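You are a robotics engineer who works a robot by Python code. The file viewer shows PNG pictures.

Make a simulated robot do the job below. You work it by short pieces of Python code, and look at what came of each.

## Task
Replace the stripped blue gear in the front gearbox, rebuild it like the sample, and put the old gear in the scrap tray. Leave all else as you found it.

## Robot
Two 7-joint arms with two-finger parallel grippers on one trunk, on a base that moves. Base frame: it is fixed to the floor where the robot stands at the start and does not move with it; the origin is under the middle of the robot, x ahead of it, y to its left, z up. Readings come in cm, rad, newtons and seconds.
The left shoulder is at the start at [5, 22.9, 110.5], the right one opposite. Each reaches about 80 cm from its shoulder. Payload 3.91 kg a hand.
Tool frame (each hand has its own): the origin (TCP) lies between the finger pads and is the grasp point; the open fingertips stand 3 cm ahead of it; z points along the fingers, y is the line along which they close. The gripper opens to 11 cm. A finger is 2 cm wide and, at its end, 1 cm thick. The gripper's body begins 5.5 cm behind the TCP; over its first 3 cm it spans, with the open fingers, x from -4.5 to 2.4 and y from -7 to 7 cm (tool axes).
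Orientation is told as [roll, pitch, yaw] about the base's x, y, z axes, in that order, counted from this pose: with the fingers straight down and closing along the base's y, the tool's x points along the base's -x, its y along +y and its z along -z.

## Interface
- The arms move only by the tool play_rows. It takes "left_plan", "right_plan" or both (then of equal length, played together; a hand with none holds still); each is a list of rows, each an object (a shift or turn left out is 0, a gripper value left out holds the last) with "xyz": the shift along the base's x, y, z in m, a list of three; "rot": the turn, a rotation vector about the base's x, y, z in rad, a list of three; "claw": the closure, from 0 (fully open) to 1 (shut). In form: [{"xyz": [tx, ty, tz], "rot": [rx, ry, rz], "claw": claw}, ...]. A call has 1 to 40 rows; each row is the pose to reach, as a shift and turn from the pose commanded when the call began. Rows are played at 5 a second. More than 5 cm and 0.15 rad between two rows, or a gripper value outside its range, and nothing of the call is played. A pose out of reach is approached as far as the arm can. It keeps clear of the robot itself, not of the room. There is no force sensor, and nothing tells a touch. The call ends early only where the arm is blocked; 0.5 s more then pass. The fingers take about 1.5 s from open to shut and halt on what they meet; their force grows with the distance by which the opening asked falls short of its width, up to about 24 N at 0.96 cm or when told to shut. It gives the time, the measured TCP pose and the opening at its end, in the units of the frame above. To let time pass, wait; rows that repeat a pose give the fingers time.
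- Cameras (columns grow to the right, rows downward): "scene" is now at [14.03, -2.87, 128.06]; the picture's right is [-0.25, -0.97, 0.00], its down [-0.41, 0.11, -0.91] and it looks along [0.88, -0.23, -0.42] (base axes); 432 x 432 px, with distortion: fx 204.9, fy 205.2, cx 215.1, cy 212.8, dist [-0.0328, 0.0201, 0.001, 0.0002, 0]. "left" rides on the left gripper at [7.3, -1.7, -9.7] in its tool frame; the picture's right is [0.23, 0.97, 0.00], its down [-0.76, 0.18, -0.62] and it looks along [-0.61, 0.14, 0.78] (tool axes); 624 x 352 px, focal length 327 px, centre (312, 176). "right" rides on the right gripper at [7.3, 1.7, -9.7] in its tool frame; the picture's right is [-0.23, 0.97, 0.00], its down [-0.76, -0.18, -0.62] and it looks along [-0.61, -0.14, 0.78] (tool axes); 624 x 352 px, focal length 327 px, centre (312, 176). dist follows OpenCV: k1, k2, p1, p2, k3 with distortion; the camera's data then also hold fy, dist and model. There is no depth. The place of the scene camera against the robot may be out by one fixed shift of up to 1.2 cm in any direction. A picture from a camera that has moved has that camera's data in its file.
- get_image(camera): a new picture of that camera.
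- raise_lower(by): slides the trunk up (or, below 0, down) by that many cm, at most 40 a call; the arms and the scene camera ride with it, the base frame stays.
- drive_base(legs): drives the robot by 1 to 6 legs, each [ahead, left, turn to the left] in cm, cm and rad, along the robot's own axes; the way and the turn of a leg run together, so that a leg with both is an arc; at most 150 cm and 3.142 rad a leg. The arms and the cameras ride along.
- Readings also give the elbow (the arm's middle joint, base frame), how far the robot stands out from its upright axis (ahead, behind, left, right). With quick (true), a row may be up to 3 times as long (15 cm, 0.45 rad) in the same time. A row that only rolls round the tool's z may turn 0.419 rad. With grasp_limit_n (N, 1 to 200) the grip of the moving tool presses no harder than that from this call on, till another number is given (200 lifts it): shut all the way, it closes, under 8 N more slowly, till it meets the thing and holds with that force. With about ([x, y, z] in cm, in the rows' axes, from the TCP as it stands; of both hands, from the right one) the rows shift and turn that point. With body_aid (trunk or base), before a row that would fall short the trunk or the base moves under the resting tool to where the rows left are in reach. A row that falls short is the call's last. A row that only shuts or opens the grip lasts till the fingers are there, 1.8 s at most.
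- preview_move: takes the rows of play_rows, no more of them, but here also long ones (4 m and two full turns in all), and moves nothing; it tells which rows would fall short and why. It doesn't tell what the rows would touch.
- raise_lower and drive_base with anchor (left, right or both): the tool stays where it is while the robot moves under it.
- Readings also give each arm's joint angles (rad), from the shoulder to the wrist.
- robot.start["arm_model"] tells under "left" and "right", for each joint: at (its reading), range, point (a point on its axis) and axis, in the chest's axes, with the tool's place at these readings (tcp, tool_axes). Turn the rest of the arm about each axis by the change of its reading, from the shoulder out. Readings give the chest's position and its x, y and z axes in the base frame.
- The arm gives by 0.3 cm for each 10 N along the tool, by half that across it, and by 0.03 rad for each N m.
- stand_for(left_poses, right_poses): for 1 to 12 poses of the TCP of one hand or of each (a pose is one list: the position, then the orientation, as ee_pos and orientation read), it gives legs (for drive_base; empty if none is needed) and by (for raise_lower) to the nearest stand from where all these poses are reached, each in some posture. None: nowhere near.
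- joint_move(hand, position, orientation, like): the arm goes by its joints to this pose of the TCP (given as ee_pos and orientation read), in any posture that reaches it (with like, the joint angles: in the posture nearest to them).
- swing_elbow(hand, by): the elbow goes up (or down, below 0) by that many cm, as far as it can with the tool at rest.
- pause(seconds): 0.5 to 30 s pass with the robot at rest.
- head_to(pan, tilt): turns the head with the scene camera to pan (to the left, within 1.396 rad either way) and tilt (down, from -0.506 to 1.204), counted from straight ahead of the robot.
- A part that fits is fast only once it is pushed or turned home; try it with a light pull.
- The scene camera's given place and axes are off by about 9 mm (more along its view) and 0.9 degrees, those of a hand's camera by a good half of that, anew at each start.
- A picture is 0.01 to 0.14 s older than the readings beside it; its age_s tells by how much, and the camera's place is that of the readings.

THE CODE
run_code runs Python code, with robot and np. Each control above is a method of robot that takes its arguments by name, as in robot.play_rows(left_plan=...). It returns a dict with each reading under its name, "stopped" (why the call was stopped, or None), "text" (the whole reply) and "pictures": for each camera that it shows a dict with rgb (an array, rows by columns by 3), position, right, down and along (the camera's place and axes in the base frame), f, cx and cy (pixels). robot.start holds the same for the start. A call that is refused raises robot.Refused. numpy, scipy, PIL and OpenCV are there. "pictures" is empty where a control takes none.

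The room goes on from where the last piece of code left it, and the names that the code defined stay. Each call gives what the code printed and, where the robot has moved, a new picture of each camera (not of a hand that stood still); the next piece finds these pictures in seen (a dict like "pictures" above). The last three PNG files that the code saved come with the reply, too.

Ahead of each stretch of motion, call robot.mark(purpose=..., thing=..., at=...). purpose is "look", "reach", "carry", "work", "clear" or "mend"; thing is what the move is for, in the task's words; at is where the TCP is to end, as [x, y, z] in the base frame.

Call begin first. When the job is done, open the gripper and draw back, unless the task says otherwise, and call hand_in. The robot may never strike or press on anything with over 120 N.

Request:
begin()

```text
The code runs in /workdir/runs/start0.
time_s: 0.0
left_ee_pos: [41.64, 0.56, 97.75]
left_orientation: [0.001, 0.001, -0.001]
left_finger_gap: 11.01
left_joint angles: [1.737, 0.291, -1.567, 1.696, -1.407, 1.602, -1.733]
left_elbow: [35.16, 30.2, 115.51]
right_ee_pos: [30.46, -41.22, 103.98]
right_orientation: [0.0, 0.0, 0.0]
right_finger_gap: 10.99
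right_joint angles: [0.792, 1.653, -0.382, 2.101, -1.302, 1.892, -2.613]
right_elbow: [5.07, -53.9, 112.93]
trunk travel left (down, up): [-32.5, 17.8]
robot x, y, heading: [-0.03, -0.03, 0.004]
stands out: [46.1, 29.5, 35.0, 60.1]
chest position: [0.04, -0.01, 110.52]
chest axes: [[1.0, 0.0, 0.0], [0.0, 1.0, 0.0], [0.0, 0.0, 1.0]]
head pan, tilt: [-0.253, 0.435]
at 0 s; pictures: scene, right, left
```

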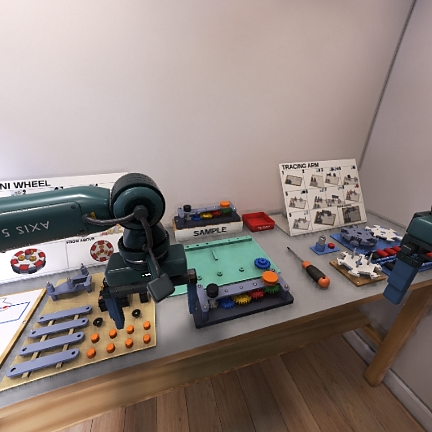

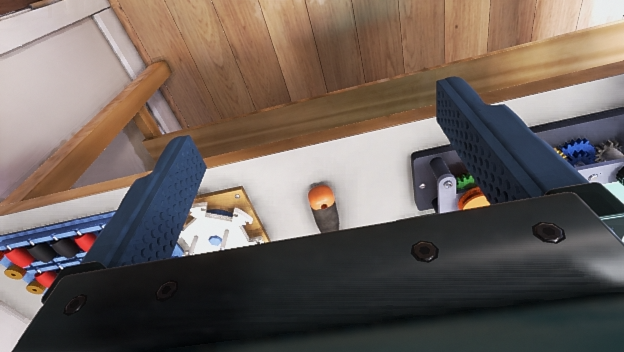

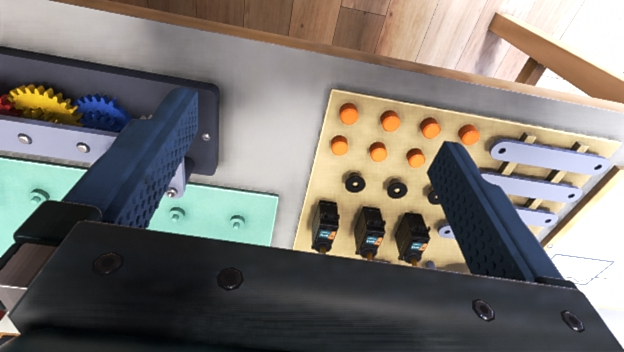

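```python
from PIL import Image
import cv2, json
print(robot.start.keys())
P=robot.start['pictures']
for k,v in P.items():
    print(k,{a:(b if a!='rgb' else b.shape) for a,b in v.items()})
def crop(img,x0,y0,x1,y1,s,name):
    im=Image.fromarray(img[y0:y1,x0:x1]).resize(((x1-x0)*s,(y1-y0)*s),Image.BICUBIC); im.save(name)
crop(P['scene']['rgb'],160,185,340,335,6,'a.png')
print(robot.start['arm_model'])
print([m for m in dir(robot) if not m.startswith('_')])
```

```text
dict_keys(['stopped', 'text', 'time_s', 'left_ee_pos', 'left_orientation', 'left_finger_gap', 'left_joint angles', 'left_elbow', 'right_ee_pos', 'right_orientation', 'right_finger_gap', 'right_joint angles', 'right_elbow', 'trunk travel left (down, up)', 'robot x, y, heading', 'stands out', 'chest position', 'chest axes', 'head pan, tilt', 'pictures', 'arm_model'])
scene {'position': array([ 14.03,  -2.87, 128.06]), 'right': array([-0.2501, -0.9682,  0.    ]), 'down': array([-0.4079,  0.1054, -0.9069]), 'along': array([ 0.8781, -0.2268, -0.4213]), 'f': 204.9, 'cx': 215.1, 'cy': 212.8, 'fy': 205.2, 'dist': array([-0.0328,  0.0201,  0.001 ,  0.0002,  0.    ]), 'model': 'radial', 'age_s': 0.033, 'rgb': (432, 432, 3)}
right {'position': array([ 23.29, -39.68, 113.8 ]), 'right': array([ 2.260e-01,  9.742e-01, -3.000e-04]), 'down': array([ 0.7625, -0.1767,  0.6223]), 'along': array([ 0.6061, -0.1409, -0.7828]), 'f': 327.3, 'cx': 312.0, 'cy': 176.0, 'age_s': 0.045, 'rgb': (352, 624, 3)}
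left {'position': array([ 34.21,  -1.  , 107.62]), 'right': array([-2.275e-01,  9.738e-01, -5.000e-04]), 'down': array([0.7608, 0.1781, 0.624 ]), 'along': array([ 0.6078,  0.1415, -0.7813]), 'f': 327.3, 'cx': 312.0, 'cy': 176.0, 'age_s': 0.032, 'rgb': (352, 624, 3)}
{'left': {'at': [1.7359, 0.29147, -1.56696, 1.69733, -1.40743, 1.60134, -1.73329], 'range': [[-1.15192, 2.96706], [-0.40143, 2.56563], [-2.56563, 2.56563], [0.03491, 2.51327], [-2.86234, 2.86234], [-2.00713, 2.00713], [-3.00197, 3.00197]], 'point': [[5.0, 16.46, 0.0], [5.0, 22.9, 0.0], [13.79, 25.57, 1.46], [34.85, 29.9, 4.98], [38.35, 20.75, 5.61], [41.64, 0.63, 6.23], [41.64, 0.63, 0.73]], 'axis': [[0.0, -1.0, 0.0], [-0.1644, 0.0, 0.9864], [-0.9448, -0.2874, -0.1575], [0.1655, -0.0037, -0.9862], [-0.1615, 0.9864, -0.0308], [0.9869, 0.1615, 0.0], [-0.0001, 0.0002, 1.0]], 'slides': [False, False, False, False, False, False, False], 'tcp': [41.64, 0.63, -12.77], 'tool_axes': [[-1.0, 0.0002, -0.0001], [0.0002, 1.0, -0.0002], [0.0001, -0.0002, -1.0]]}, 'right': {'at': [0.79186, 1.65195, -0.38153, 2.10155, -1.30254, 1.89211, -2.61311], 'range': [[-1.15192, 2.96706], [-0.40143, 2.56563], [-2.56563, 2.56563], [0.03491, 2.51327], [-2.86234, 2.86234], [-2.00713, 2.00713], [-3.00197, 3.00197]], 'point': [[5.0, -16.46, 0.0], [5.0, -22.9, 0.0], [4.46, -32.17, 0.53], [5.04, -53.86, 2.57], [13.74, -51.02, 6.1], [30.45, -41.26, 12.55], [30.45, -41.25, 7.05]], 'axis': [[0.0, -1.0, 0.0], [-0.7025, 0.0, -0.7117], [-0.0577, -0.9967, 0.057], [-0.3968, 0.0753, 0.9148], [0.8193, 0.4784, 0.316], [-0.5043, 0.8635, 0.0], [0.0002, 0.0001, -1.0]], 'slides': [False, False, False, False, False, False, False], 'tcp': [30.45, -41.25, -6.45], 'tool_axes': [[-1.0, 0.0, -0.0002], [0.0, 1.0, 0.0001], [0.0002, 0.0001, -1.0]]}}
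['Refused', 'start']
at 0 s; pictures: a.png
```

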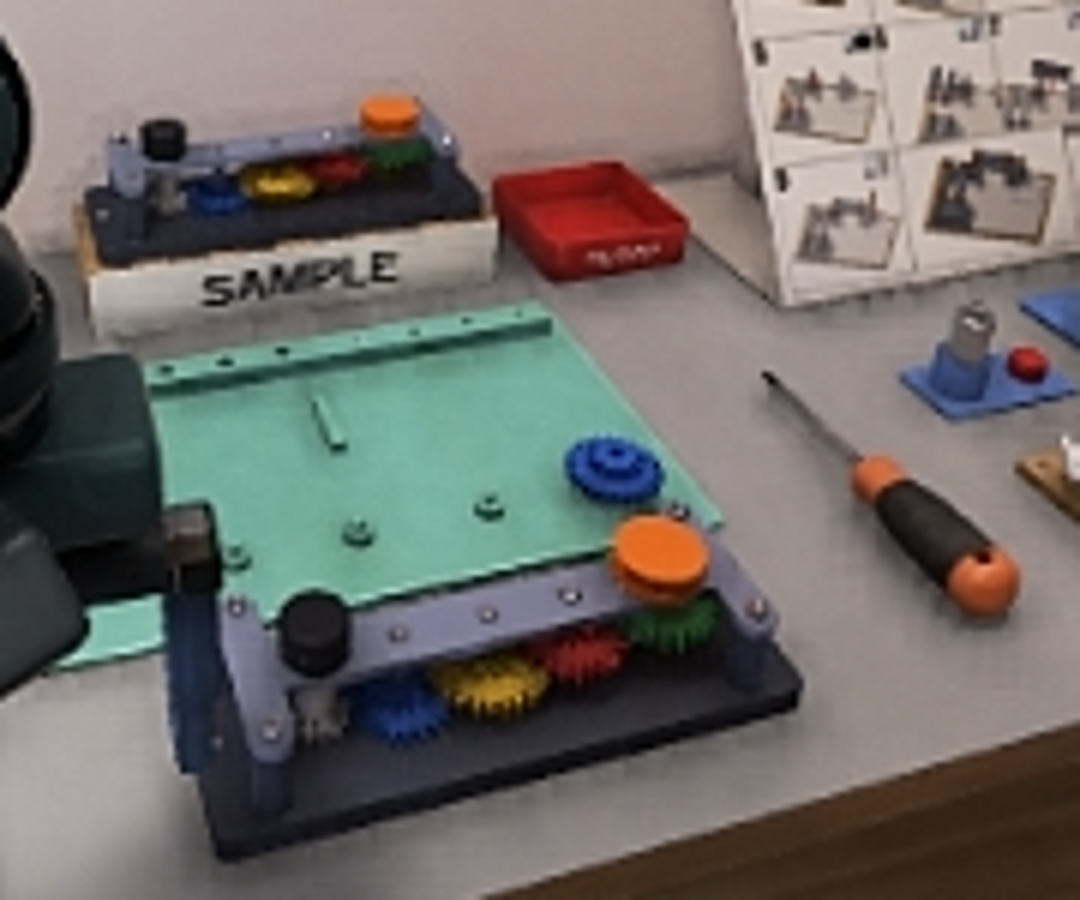

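```python
crop(P['left']['rgb'],0,30,312,260,4,'a.png')
crop(P['right']['rgb'],400,90,624,230,5,'b.png')
crop(P['scene']['rgb'],0,120,432,432,3,'c.png')
```

```text
at 0 s; pictures: a.png, b.png, c.png
```

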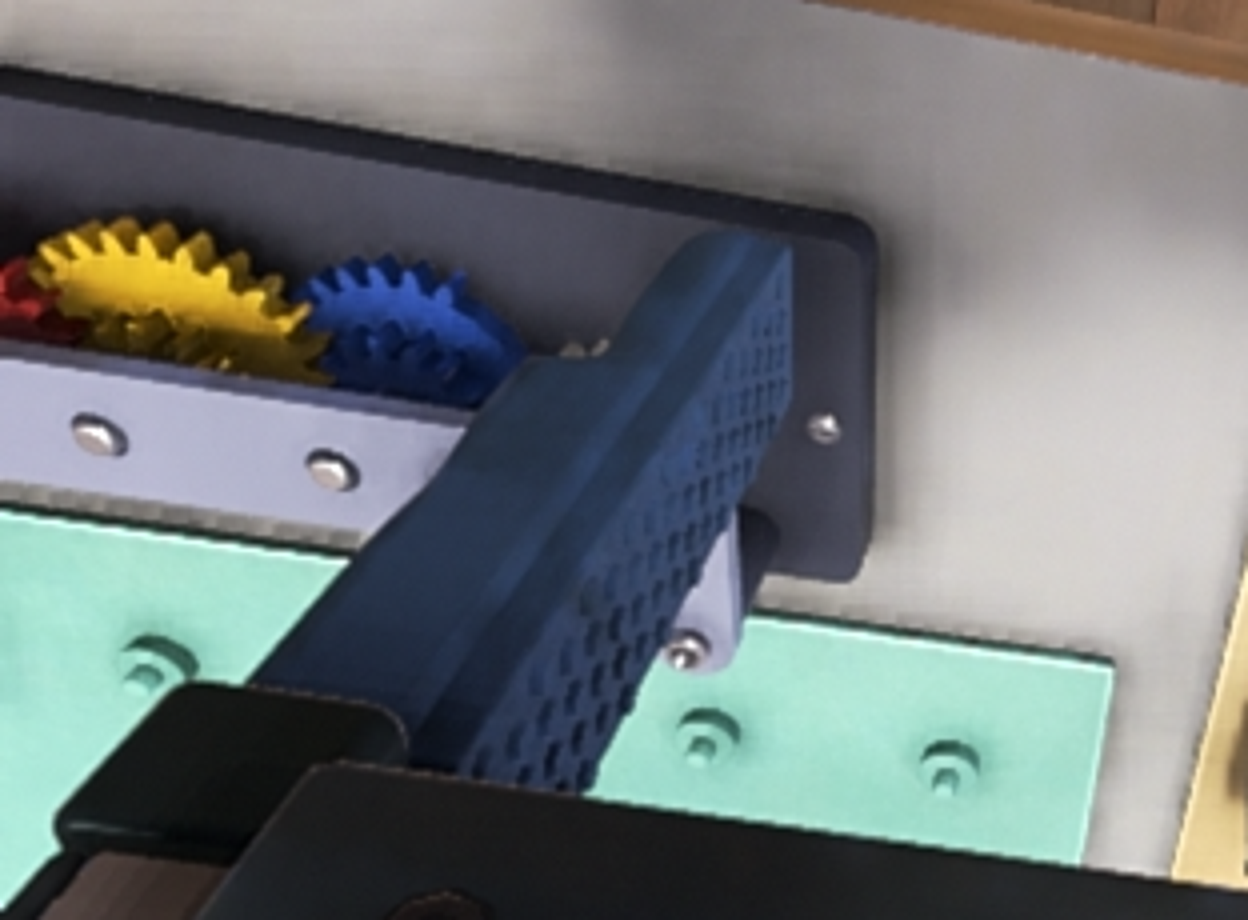

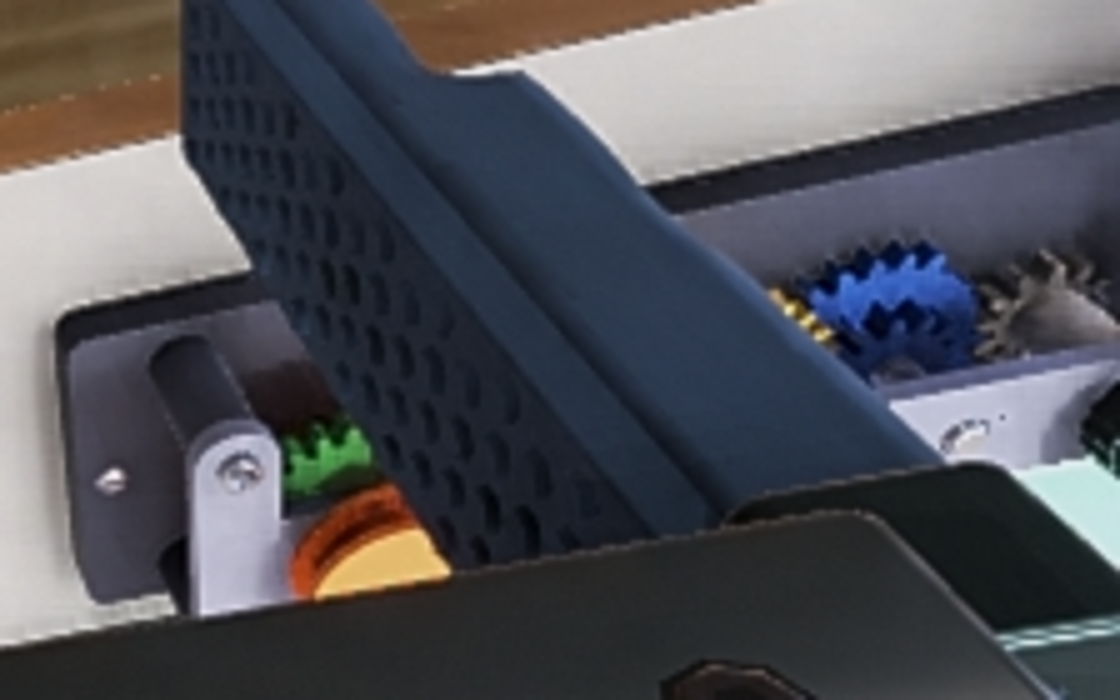

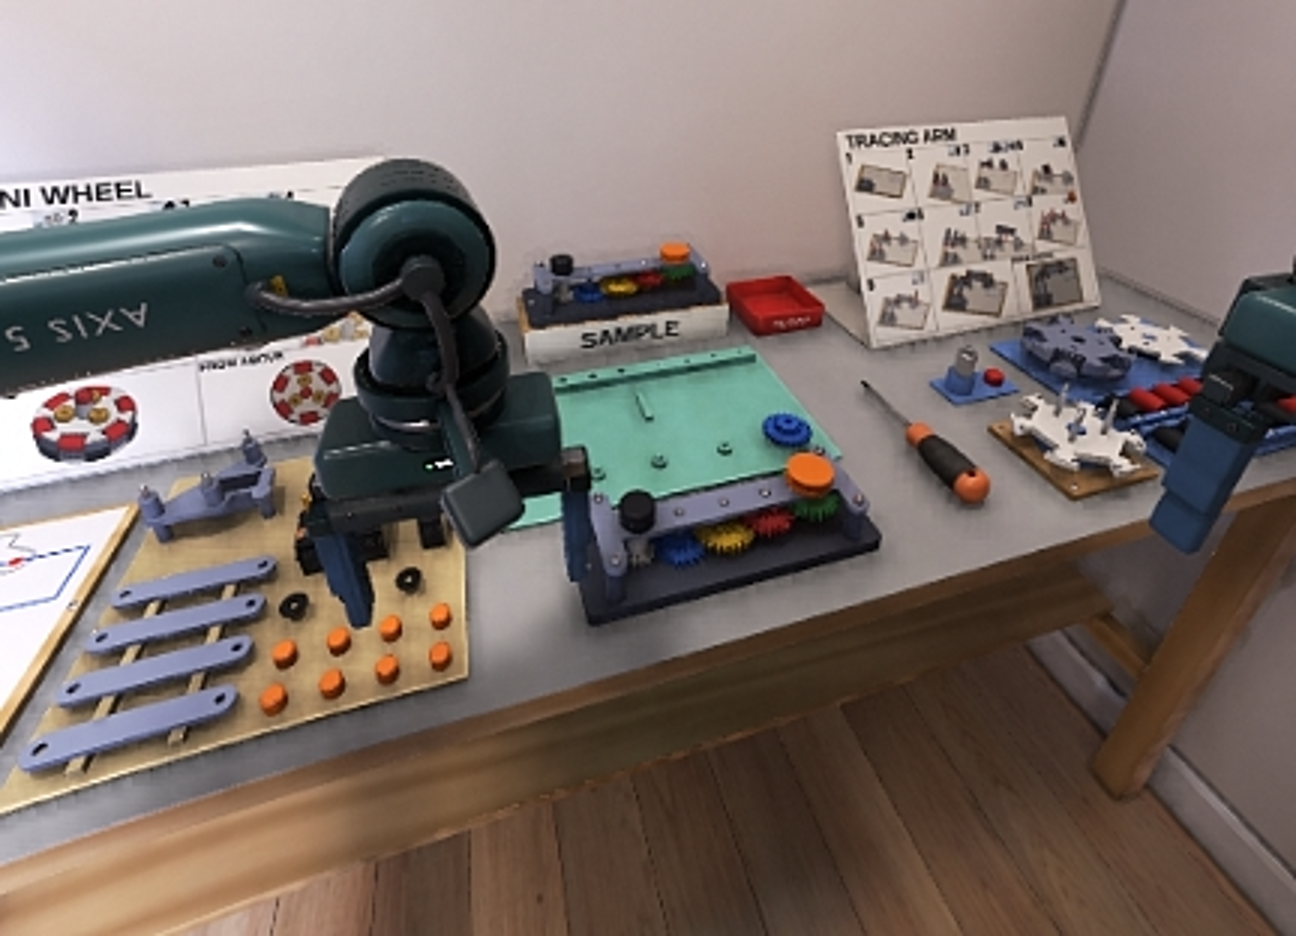

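```python
from scipy.spatial.transform import Rotation as Rot
from PIL import ImageDraw
def ray(c,u,v):
    fy=c.get('fy',c['f'])
    x=(u-c['cx'])/c['f']; y=(v-c['cy'])/fy
    if 'dist' in c and c['dist'] is not None:
        p=cv2.undistortPoints(np.array([[[x,y]]],float),np.eye(3),np.array(c['dist'],float))[0,0]; x,y=p
    d=np.array(c['along'])+x*np.array(c['right'])+y*np.array(c['down'])
    return np.array(c['position'],float), d/np.linalg.norm(d)
def proj(c,p):
    p=np.atleast_2d(np.array(p,float))-np.array(c['position'])
    z=p@np.array(c['along']); x=p@np.array(c['right'])/z; y=p@np.array(c['down'])/z
    if 'dist' in c and c['dist'] is not None:
        k1,k2,p1,p2,k3=c['dist']; r2=x*x+y*y; g=1+k1*r2+k2*r2**2+k3*r2**3
        x,y=x*g+2*p1*x*y+p2*(r2+2*x*x), y*g+p1*(r2+2*y*y)+2*p2*x*y
    return np.stack([c['cx']+c['f']*x, c['cy']+c.get('fy',c['f'])*y],-1)
def onz(c,u,v,z):
    o,d=ray(c,u,v); return o+d*(z-o[2])/d[2]
def tri(*obs):
    A=np.zeros((3,3));b=np.zeros(3);R=[]
    for c,u,v in obs:
        o,d=ray(c,u,v);M=np.eye(3)-np.outer(d,d);A+=M;b+=M@o;R.append((o,M))
    p=np.linalg.solve(A,b)
    return p.round(2),[round(float(np.linalg.norm(M@(p-o))),2) for o,M in R]
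S,L,R_=P['scene'],P['left'],P['right']
def sc(x,y): return (S,160+x/6,185+y/6)
def lc(x,y): return (L,x/4,30+y/4)
def rc(x,y): return (R_,400+x/5,90+y/5)
print('post FL',tri(sc(238,606),lc(685,652)))
print('blue shaft',tri(sc(399,633),lc(332,470),rc(965,436)))
print('yellow shaft',tri(sc(488,613),lc(98,435)))
print('post NR',tri(sc(757,608),rc(238,470)))
print('base screw L',tri(sc(217,742),lc(824,428)))
print('peg',tri(sc(236,556),lc(155,665)))
print('mat corner', tri((S,500/3-0,120+530/3),lc(1113,660)))
for n,(x,y) in dict(knob=(315,618),orange=(660,548),red=(570,596),pNL=(272,731),pFR=(678,512)).items():
    print(n,[onz(*sc(x,y),z).round(1) for z in (88,90)])
```

```text
post FL (array([58.81, -9.8 , 83.25]), [0.24, 0.24])
blue shaft (array([ 51.86, -15.37,  86.58]), [0.61, 0.34, 0.43])
yellow shaft (array([ 53.72, -20.72,  84.96]), [0.26, 0.26])
post NR (array([ 48.04, -30.91,  87.94]), [0.4, 0.4])
base screw L (array([52.95, -7.4 , 81.08]), [0.45, 0.45])
peg (array([ 42.8 ,  -7.4 , 100.79]), [0.54, 0.54])
mat corner (array([ 35.65,  -1.22, 105.9 ]), [0.35, 0.35])
knob [array([ 52.9, -12.2,  88. ]), array([ 50.9, -11.7,  90. ])]
orange [array([ 53. , -28.8,  88. ]), array([ 51.1, -27.5,  90. ])]
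red [array([ 51.3, -23.4,  88. ]), array([ 49.4, -22.4,  90. ])]
pNL [array([47.6, -9.2, 88. ]), array([45.9, -8.9, 90. ])]
pFR [array([ 55. , -30.8,  88. ]), array([ 53. , -29.4,  90. ])]
at 0 s; pictures: none, as the robot has not moved
```

```python
R0=np.array([[-1,0,0],[0,1,0],[0,0,-1.]])  # columns: tool axes in base
def Rof(o): return Rot.from_euler('xyz',o)
cmd={'left':[np.array(robot.start['left_ee_pos'],float),Rof([0,0,0])],'right':[np.array(robot.start['right_ee_pos'],float),Rof([0,0,0])]}
last=robot.start
LOG=[]
def mkrows(hand,pts):
    p0,r0=cmd[hand]; rows=[]
    for p,r,c in pts:
        row={'xyz':((np.array(p)-p0)/100).tolist(),'rot':(r*r0.inv()).as_rotvec().tolist()}
        if c is not None: row['claw']=float(c)
        rows.append(row)
    return rows
def seg(p0,r0,p1,r1,c=None,step=3.5,astep=0.11,n=None,ease=True):
    p0=np.array(p0,float);p1=np.array(p1,float)
    rv=(r1*r0.inv()).as_rotvec()
    if n is None:
        k=1.35 if ease else 1
        n=max(1,int(np.ceil(max(np.linalg.norm(p1-p0)/step,np.linalg.norm(rv)/astep)*k)))
    out=[]
    for i in range(1,n+1):
        t=i/n
        if ease: t=0.35*t+0.65*(3*t*t-2*t**3)
        out.append((p0+(p1-p0)*t,Rot.from_rotvec(rv*t)*r0,c))
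    return out
def play(hand,pts,**kw):
    global last
    rows=mkrows(hand,pts)
    r=robot.play_rows(**{hand+'_plan':rows},**kw)
    last=r
    cmd[hand]=[np.array(pts[-1][0],float),pts[-1][1]]
    print(hand,'t',r['time_s'],'pos',r[hand+'_ee_pos'],'ori',r[hand+'_orientation'],'gap',r[hand+'_finger_gap'],'stopped',r['stopped'],'| cmd',cmd[hand][0].round(2))
    if r['stopped']: print(r['text'])
    return r
def go(hand,p,o=None,c=None,step=3.5,**kw):
    p0,r0=cmd[hand]; r1=r0 if o is None else Rof(o)
    return play(hand,seg(p0,r0,p,r1,c,step),**kw)
def snap(cam,tag=None):
    r=robot.get_image(camera=cam); c=dict(r['pictures'][cam])
    if cam!='scene':
        c['tcp']=np.array(r.get(cam+'_ee_pos',last[cam+'_ee_pos']));c['ori']=np.array(r.get(cam+'_orientation',last[cam+'_orientation']))
    c['cam']=cam
    if tag: V[tag]=c
    return c
V={'S0':S,'L0':L,'R0':R_}
robot.mark(purpose='reach',thing='orange wheel of the front gearbox',at=[47,-24,103])
r=go('right',[47,-24,103])
print(r['text']); print(r['pictures'].keys())
c=snap('right','R1'); crop(c['rgb'],0,0,624,352,2,'a.png')
print({k:v for k,v in c.items() if k!='rgb'})
```

```text
right t 2.5 pos [46.95, -24.05, 102.96] ori [0.0, 0.002, 0.0] gap 10.99 stopped None | cmd [ 47. -24. 103.]
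time_s: 2.5
left_ee_pos: [41.65, 0.56, 97.75]
left_orientation: [0.001, 0.001, -0.001]
left_finger_gap: 11.01
left_joint angles: [1.738, 0.291, -1.574, 1.698, -1.407, 1.595, -1.733]
left_elbow: [34.97, 29.68, 115.94]
right_ee_pos: [46.95, -24.05, 102.96]
right_orientation: [0.0, 0.002, 0.0]
right_finger_gap: 10.99
right_joint angles: [1.681, 0.841, -1.36, 1.688, -1.457, 1.855, -2.271]
right_elbow: [26.89, -44.87, 113.51]
right joints allow a turn about the tool's z of: [5.236, -0.698]
trunk travel left (down, up): [-32.5, 17.8]
robot x, y, heading: [-0.03, -0.03, 0.004]
stands out: [51.8, 29.5, 35.0, 51.5]
chest position: [0.03, 0.07, 110.64]
chest axes: [[1.0, 0.0, -0.0001], [0.0, 1.0, -0.0001], [0.0001, 0.0001, 1.0]]
head pan, tilt: [-0.253, 0.435]
dict_keys([])
{'position': array([ 39.83, -22.43, 112.91]), 'right': array([ 0.228 ,  0.9737, -0.0012]), 'down': array([ 0.7622, -0.1777,  0.6225]), 'along': array([ 0.6058, -0.1429, -0.7827]), 'f': 327.3, 'cx': 312.0, 'cy': 176.0, 'age_s': 0.044, 'tcp': array([ 46.95, -24.05, 102.96]), 'ori': array([0.   , 0.002, 0.   ]), 'cam': 'right'}
at 2 s; pictures: scene, right, a.png
```

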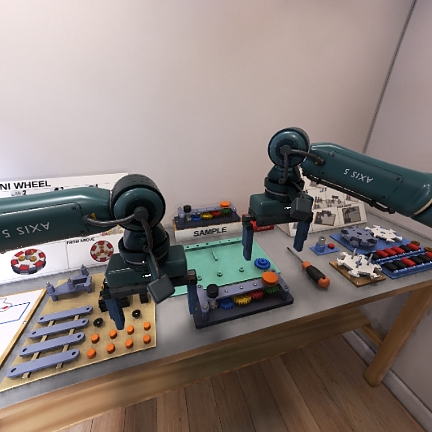

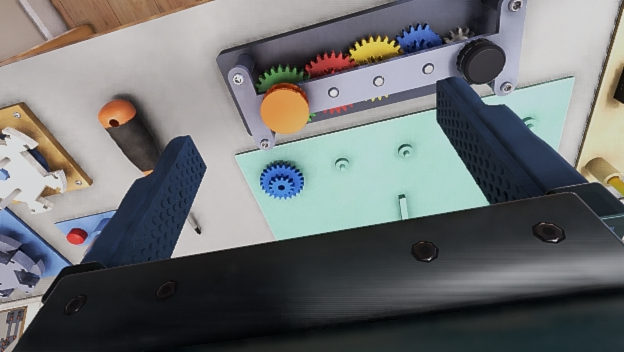

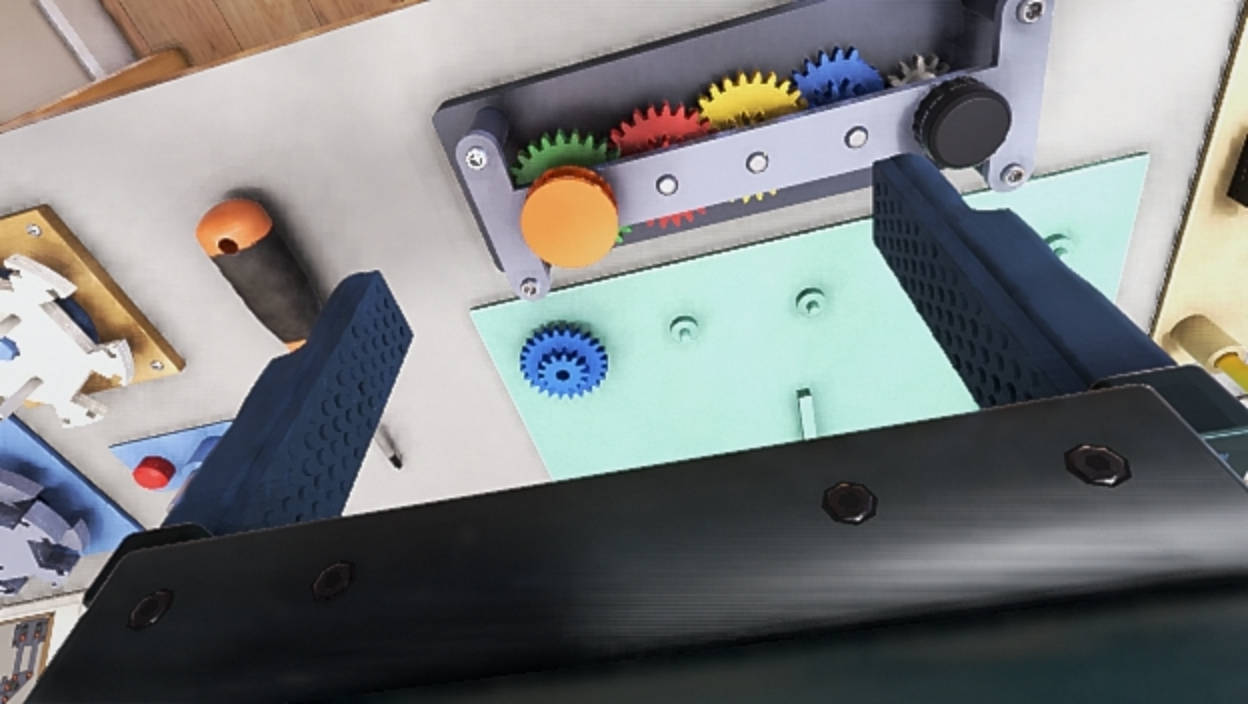

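```python
def snapn(cam,tag=None,n=6):
    cs=[snap(cam) for _ in range(n)]
    c=dict(cs[-1]); c['rgb']=np.mean([k['rgb'].astype(float) for k in cs],0).round().astype(np.uint8)
    if tag: V[tag]=c
    return c
def crop(img,x0,y0,x1,y1,s,name,gamma=1.0):
    a=img[y0:y1,x0:x1]
    if gamma!=1: a=(255*(a/255.)**gamma).astype(np.uint8)
    Image.fromarray(a).resize(((x1-x0)*s,(y1-y0)*s),Image.LANCZOS).save(name)
c=snapn('right','R1')
crop(c['rgb'],210,30,380,210,6,'a.png')
crop(c['rgb'],370,0,590,150,6,'b.png',0.8)
s=snapn('scene','S1',8)
crop(s['rgb'],168,195,284,255,10,'c.png',0.8)
```

```text
at 2 s; pictures: a.png, b.png, c.png
```

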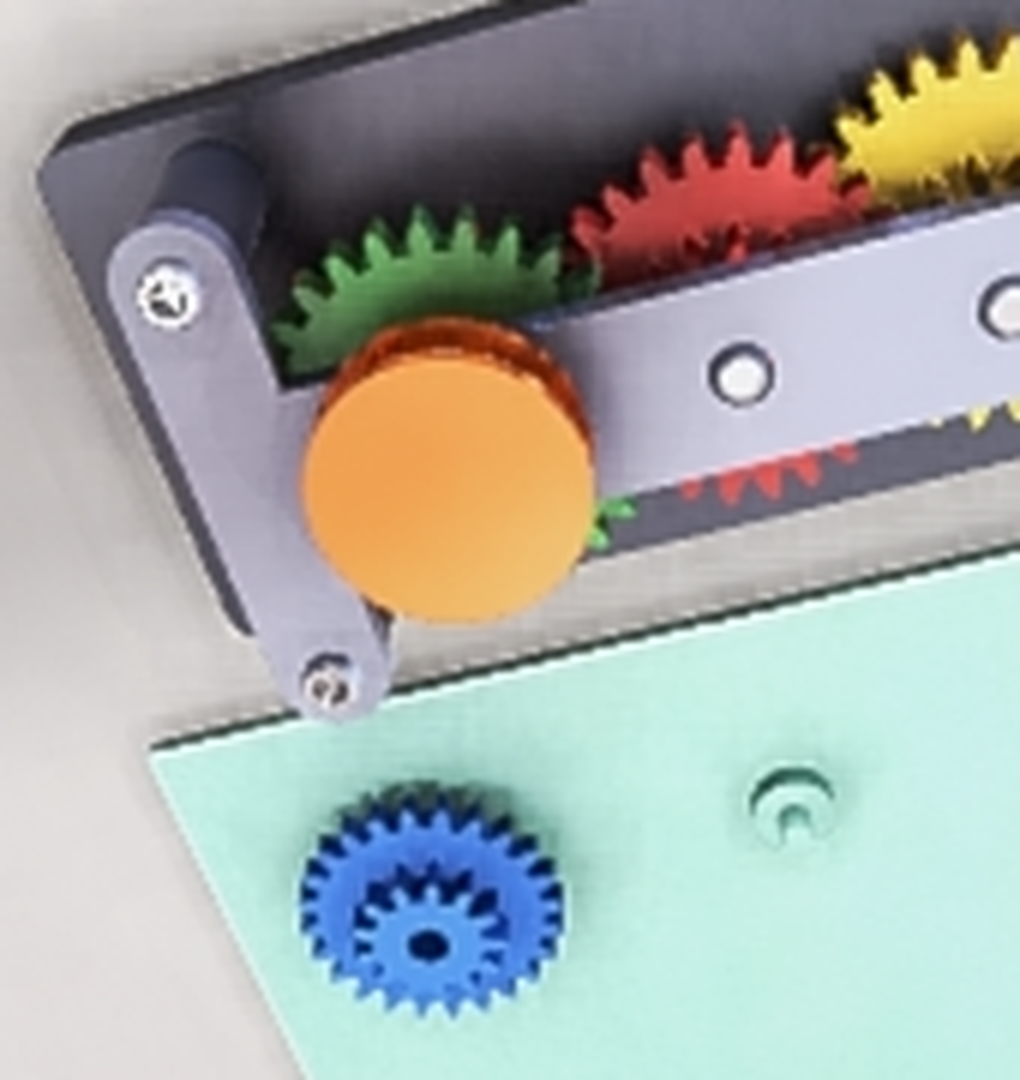

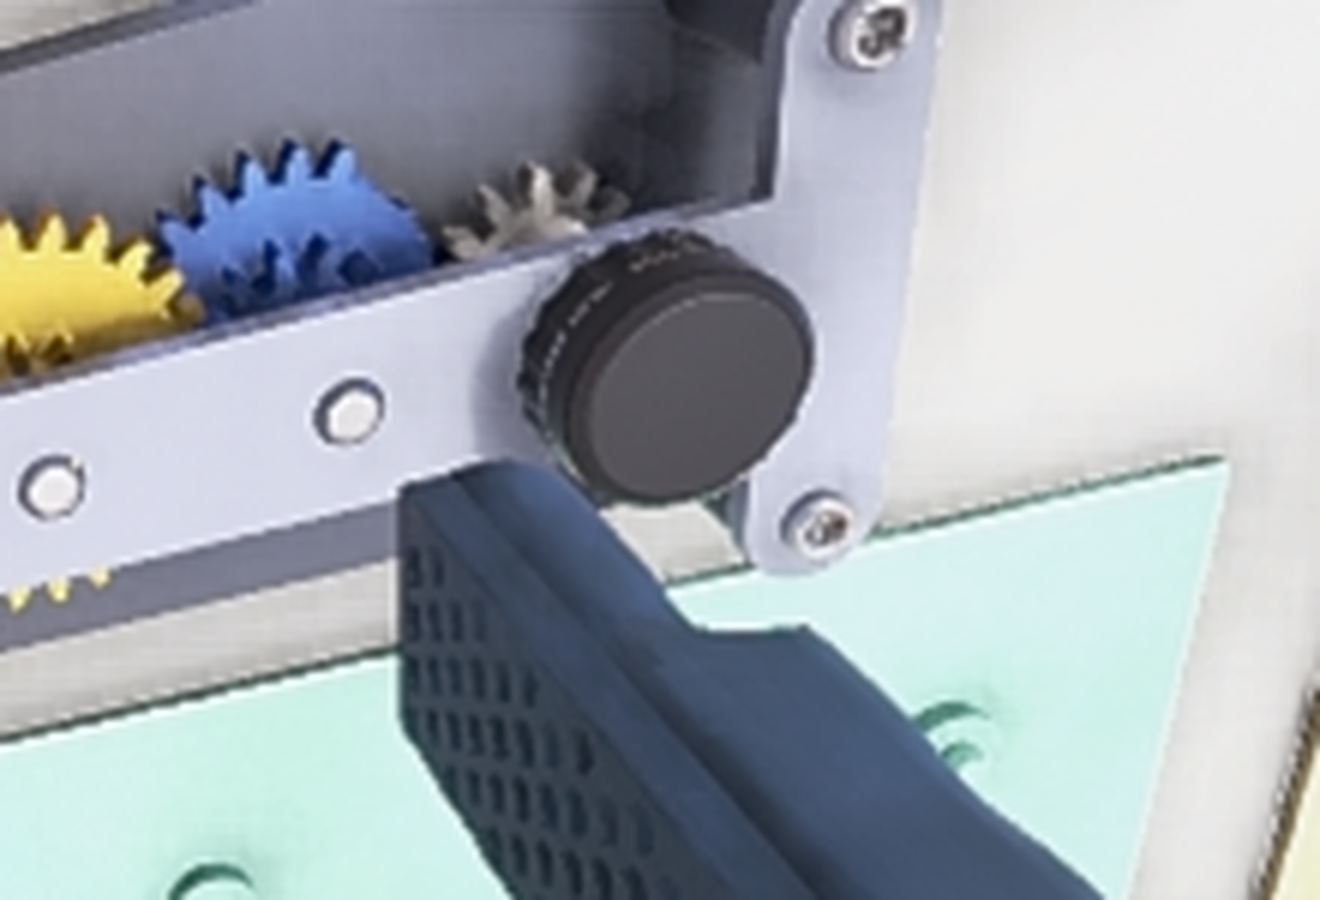

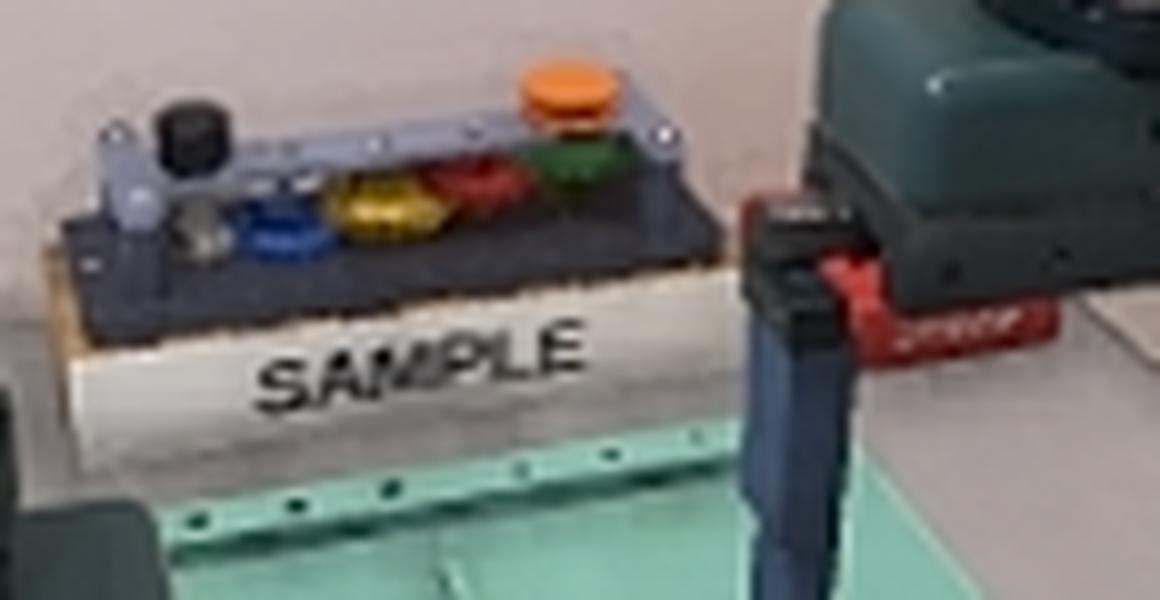

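```python
R1=V['R1']
def ra(x,y): return (R1,210+x/6,30+y/6)
def rb(x,y): return (R1,370+x/6,y/6)
print('NR',tri(ra(168,297),rc(238,470)), tri(ra(168,297),rc(238,470),sc(757,608)))
print('FL',tri(rb(824,524),lc(685,652)), tri(rb(824,524),lc(685,652),sc(238,606)))
print('blue',tri(rb(352,412),lc(332,470)),tri(rb(352,412),rc(965,436)),tri(rb(352,412),lc(332,470),rc(965,436)))
print('yel',tri(rb(52,488),lc(98,435)))
print('matFL',tri(rb(1225,462),lc(1113,660)))
print('peg',tri((R1,811/2,298/2),lc(158,660)))
print('FR',tri(ra(328,688),sc(678,512)))
print('NL',tri(rb(878,32),sc(272,731)))
print('knob',tri(rb(690,392),sc(315,618)))
print('orange',tri(ra(447,488),sc(660,548)))
print('newgear',tri(ra(428,945),sc(617,453)))
```

```text
NR (array([ 48.59, -30.69,  86.91]), [0.13, 0.13]) (array([ 48.3 , -30.8 ,  87.71]), [0.29, 0.43, 0.45])
FL (array([55.07, -8.67, 86.31]), [0.27, 0.27]) (array([54.95, -8.9 , 86.82]), [0.41, 0.43, 0.54])
blue (array([ 51.88, -15.23,  86.23]), [0.23, 0.23]) (array([ 51.51, -15.34,  86.41]), [0.07, 0.07]) (array([ 51.79, -15.18,  86.25]), [0.2, 0.28, 0.14])
yel (array([ 52.  , -19.39,  86.28]), [0.23, 0.23])
matFL (array([58.67,  0.81, 80.4 ]), [0.17, 0.17])
peg (array([ 56.99, -18.26,  88.29]), [0.66, 0.66])
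FR (array([ 53.91, -29.99,  89.13]), [0.05, 0.05])
NL (array([48.1 , -9.36, 87.17]), [0.15, 0.15])
knob (array([ 51.2 , -11.99,  89.36]), [0.28, 0.28])
orange (array([ 50.61, -27.14,  90.48]), [0.03, 0.03])
newgear (array([ 60.38, -30.4 ,  87.49]), [0.12, 0.12])
at 2 s; pictures: none, as the robot has not moved
```

```python
def rect(c,z,xr,yr,s=40,name='a.png',gamma=1.0,grid=1):
    # image up = +x, image left = +y
    xs=xr[1]-(np.arange(int((xr[1]-xr[0])*s))+.5)/s; ys=yr[1]-(np.arange(int((yr[1]-yr[0])*s))+.5)/s
    X,Y=np.meshgrid(xs,ys,indexing='ij')
    uv=proj(c,np.stack([X.ravel(),Y.ravel(),np.full(X.size,z)],-1)).reshape(*X.shape,2).astype(np.float32)-0.5
    a=cv2.remap(c['rgb'],uv[...,0],uv[...,1],cv2.INTER_CUBIC)
    if gamma!=1: a=(255*(a/255.)**gamma).astype(np.uint8)
    im=Image.fromarray(a); d=ImageDraw.Draw(im)
    if grid:
        for x in np.arange(np.ceil(xr[0]/grid)*grid,xr[1],grid):
            v=(xr[1]-x)*s; d.line([(0,v),(8,v)],fill=(255,0,255)); d.text((10,v-5),f'{x:g}',fill=(255,0,255))
        for y in np.arange(np.ceil(yr[0]/grid)*grid,yr[1],grid):
            u=(yr[1]-y)*s; d.line([(u,0),(u,8)],fill=(255,0,255)); d.text((u-8,10),f'{y:g}',fill=(255,0,255))
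    if name: im.save(name)
    return a
rect(R1,86.3,(45,60),(-35,-5),42,'a.png')
rect(R1,80.4,(55,76),(-38,2),32,'b.png')
rect(S,80.4,(45,105),(-52,8),20,'c.png',grid=5)
```

```text
at 2 s; pictures: a.png, b.png, c.png
```

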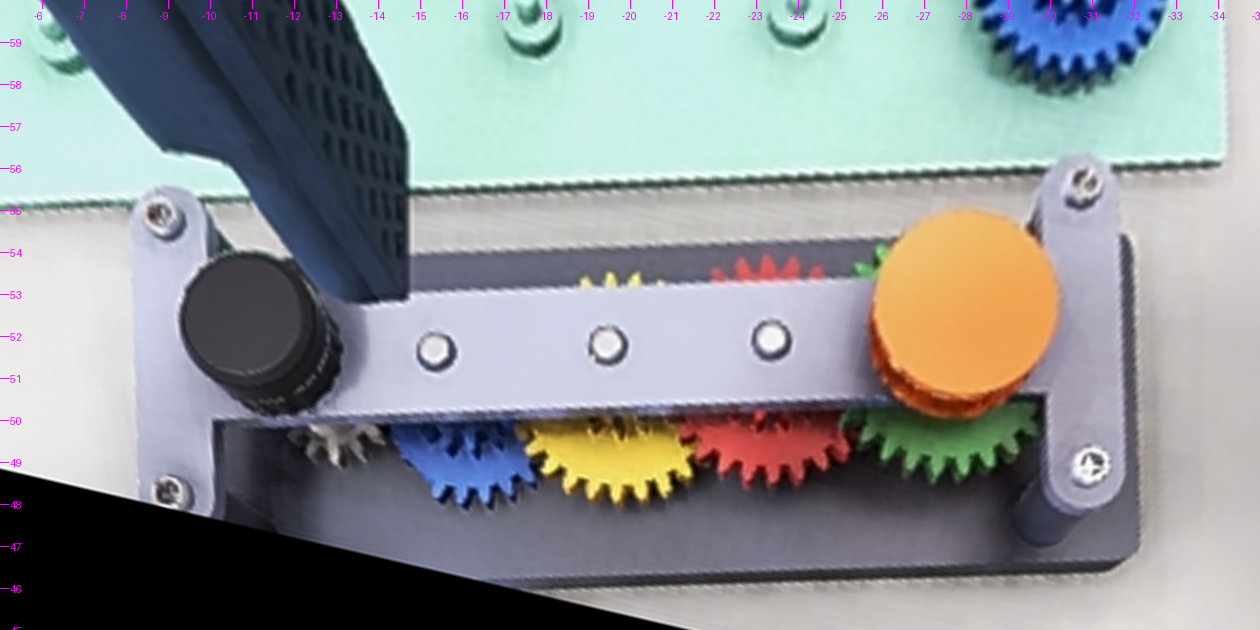

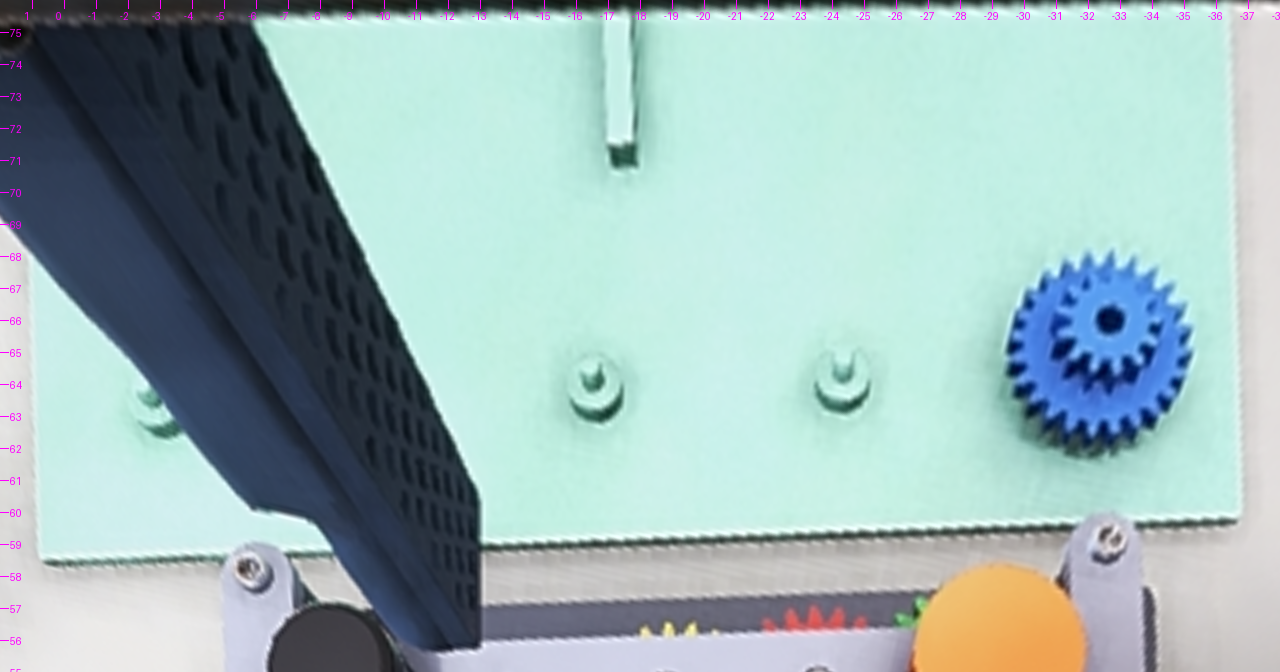

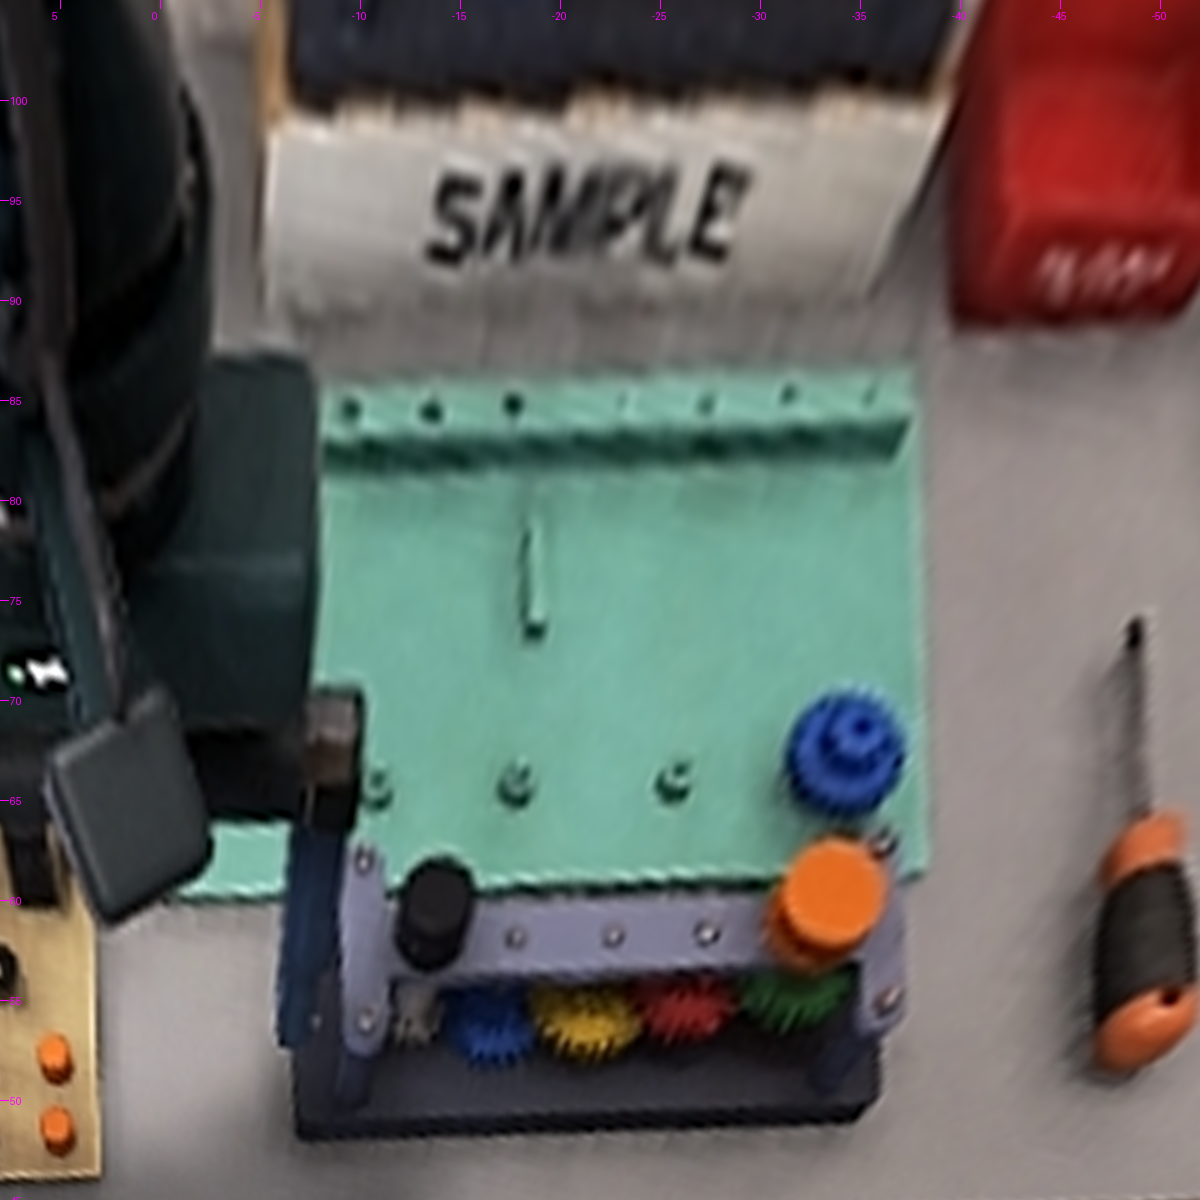

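```python
YAW=-np.pi/2+0.033
robot.mark(purpose='reach',thing='orange wheel of the front gearbox',at=[52,-27,95])
r=go('right',[52,-27,95],[0,0,YAW],c=0.3)
c=snapn('right','R2'); crop(c['rgb'],0,0,624,352,2,'a.png')
print(r['text'])
```

```text
right t 6.5 pos [51.99, -27.03, 94.94] ori [-0.001, 0.0, -1.54] gap 7.71 stopped None | cmd [ 52. -27.  95.]
time_s: 6.5
left_ee_pos: [41.65, 0.56, 97.75]
left_orientation: [0.001, 0.001, -0.001]
left_finger_gap: 11.01
left_joint angles: [1.74, 0.291, -1.571, 1.696, -1.403, 1.599, -1.733]
left_elbow: [34.94, 29.87, 115.75]
right_ee_pos: [51.99, -27.03, 94.94]
right_orientation: [-0.001, 0.0, -1.54]
right_finger_gap: 7.71
right_joint angles: [1.571, 0.82, -1.459, 1.506, -1.58, 1.684, -0.918]
right_elbow: [27.58, -44.12, 110.88]
right joints allow a turn about the tool's z of: [3.84, -1.92]
trunk travel left (down, up): [-32.5, 17.8]
robot x, y, heading: [-0.03, -0.03, 0.004]
stands out: [57.6, 29.5, 35.0, 50.7]
chest position: [0.09, -0.01, 110.47]
chest axes: [[1.0, 0.0, -0.0001], [0.0, 1.0, 0.0], [0.0001, 0.0, 1.0]]
head pan, tilt: [-0.253, 0.435]
at 7 s; pictures: scene, right, a.png
```

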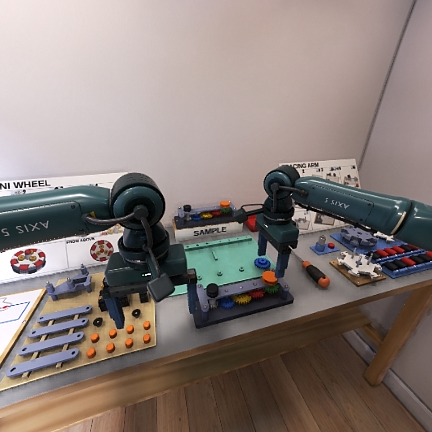

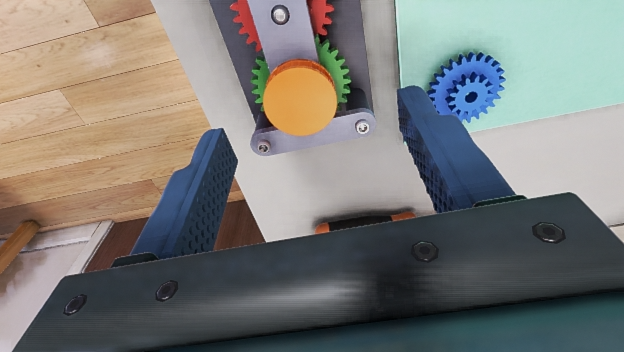

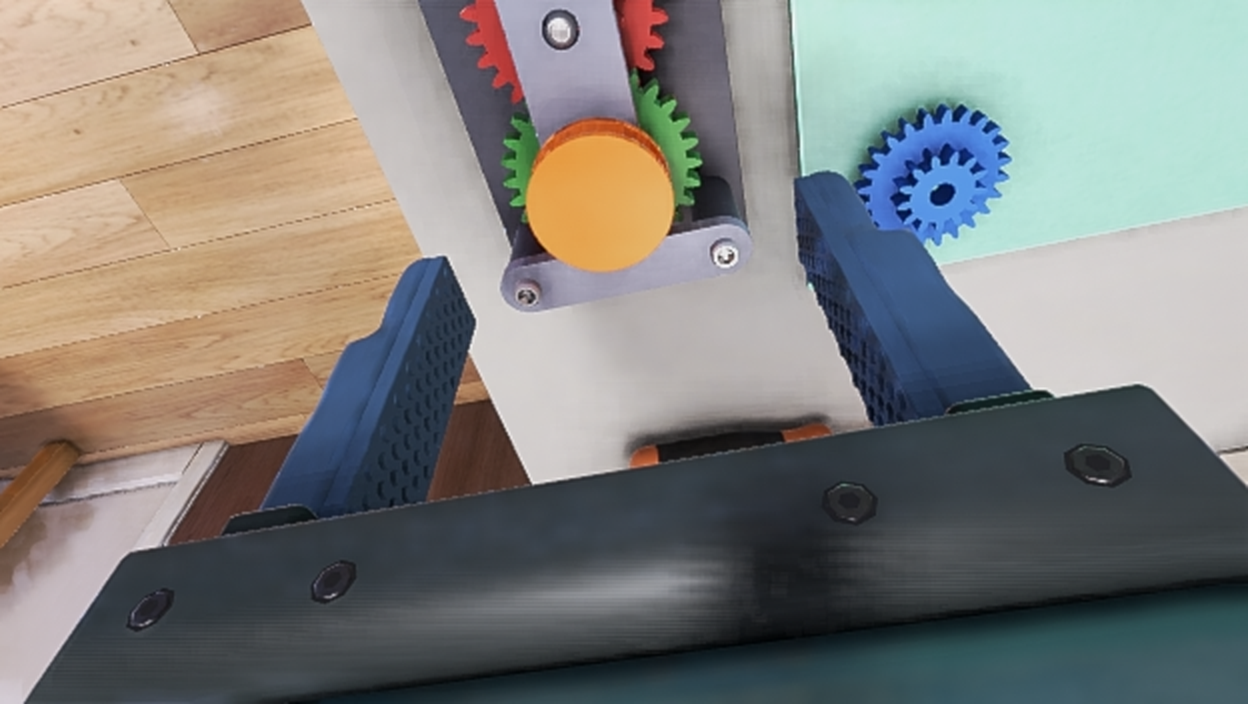

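```python
R2=V['R2']
crop(R2['rgb'],240,95,385,165,9,'a.png')
crop(R2['rgb'],225,0,355,80,9,'b.png')
crop(R2['rgb'],420,45,515,130,10,'c.png',0.8)
```

```text
at 7 s; pictures: a.png, b.png, c.png
```

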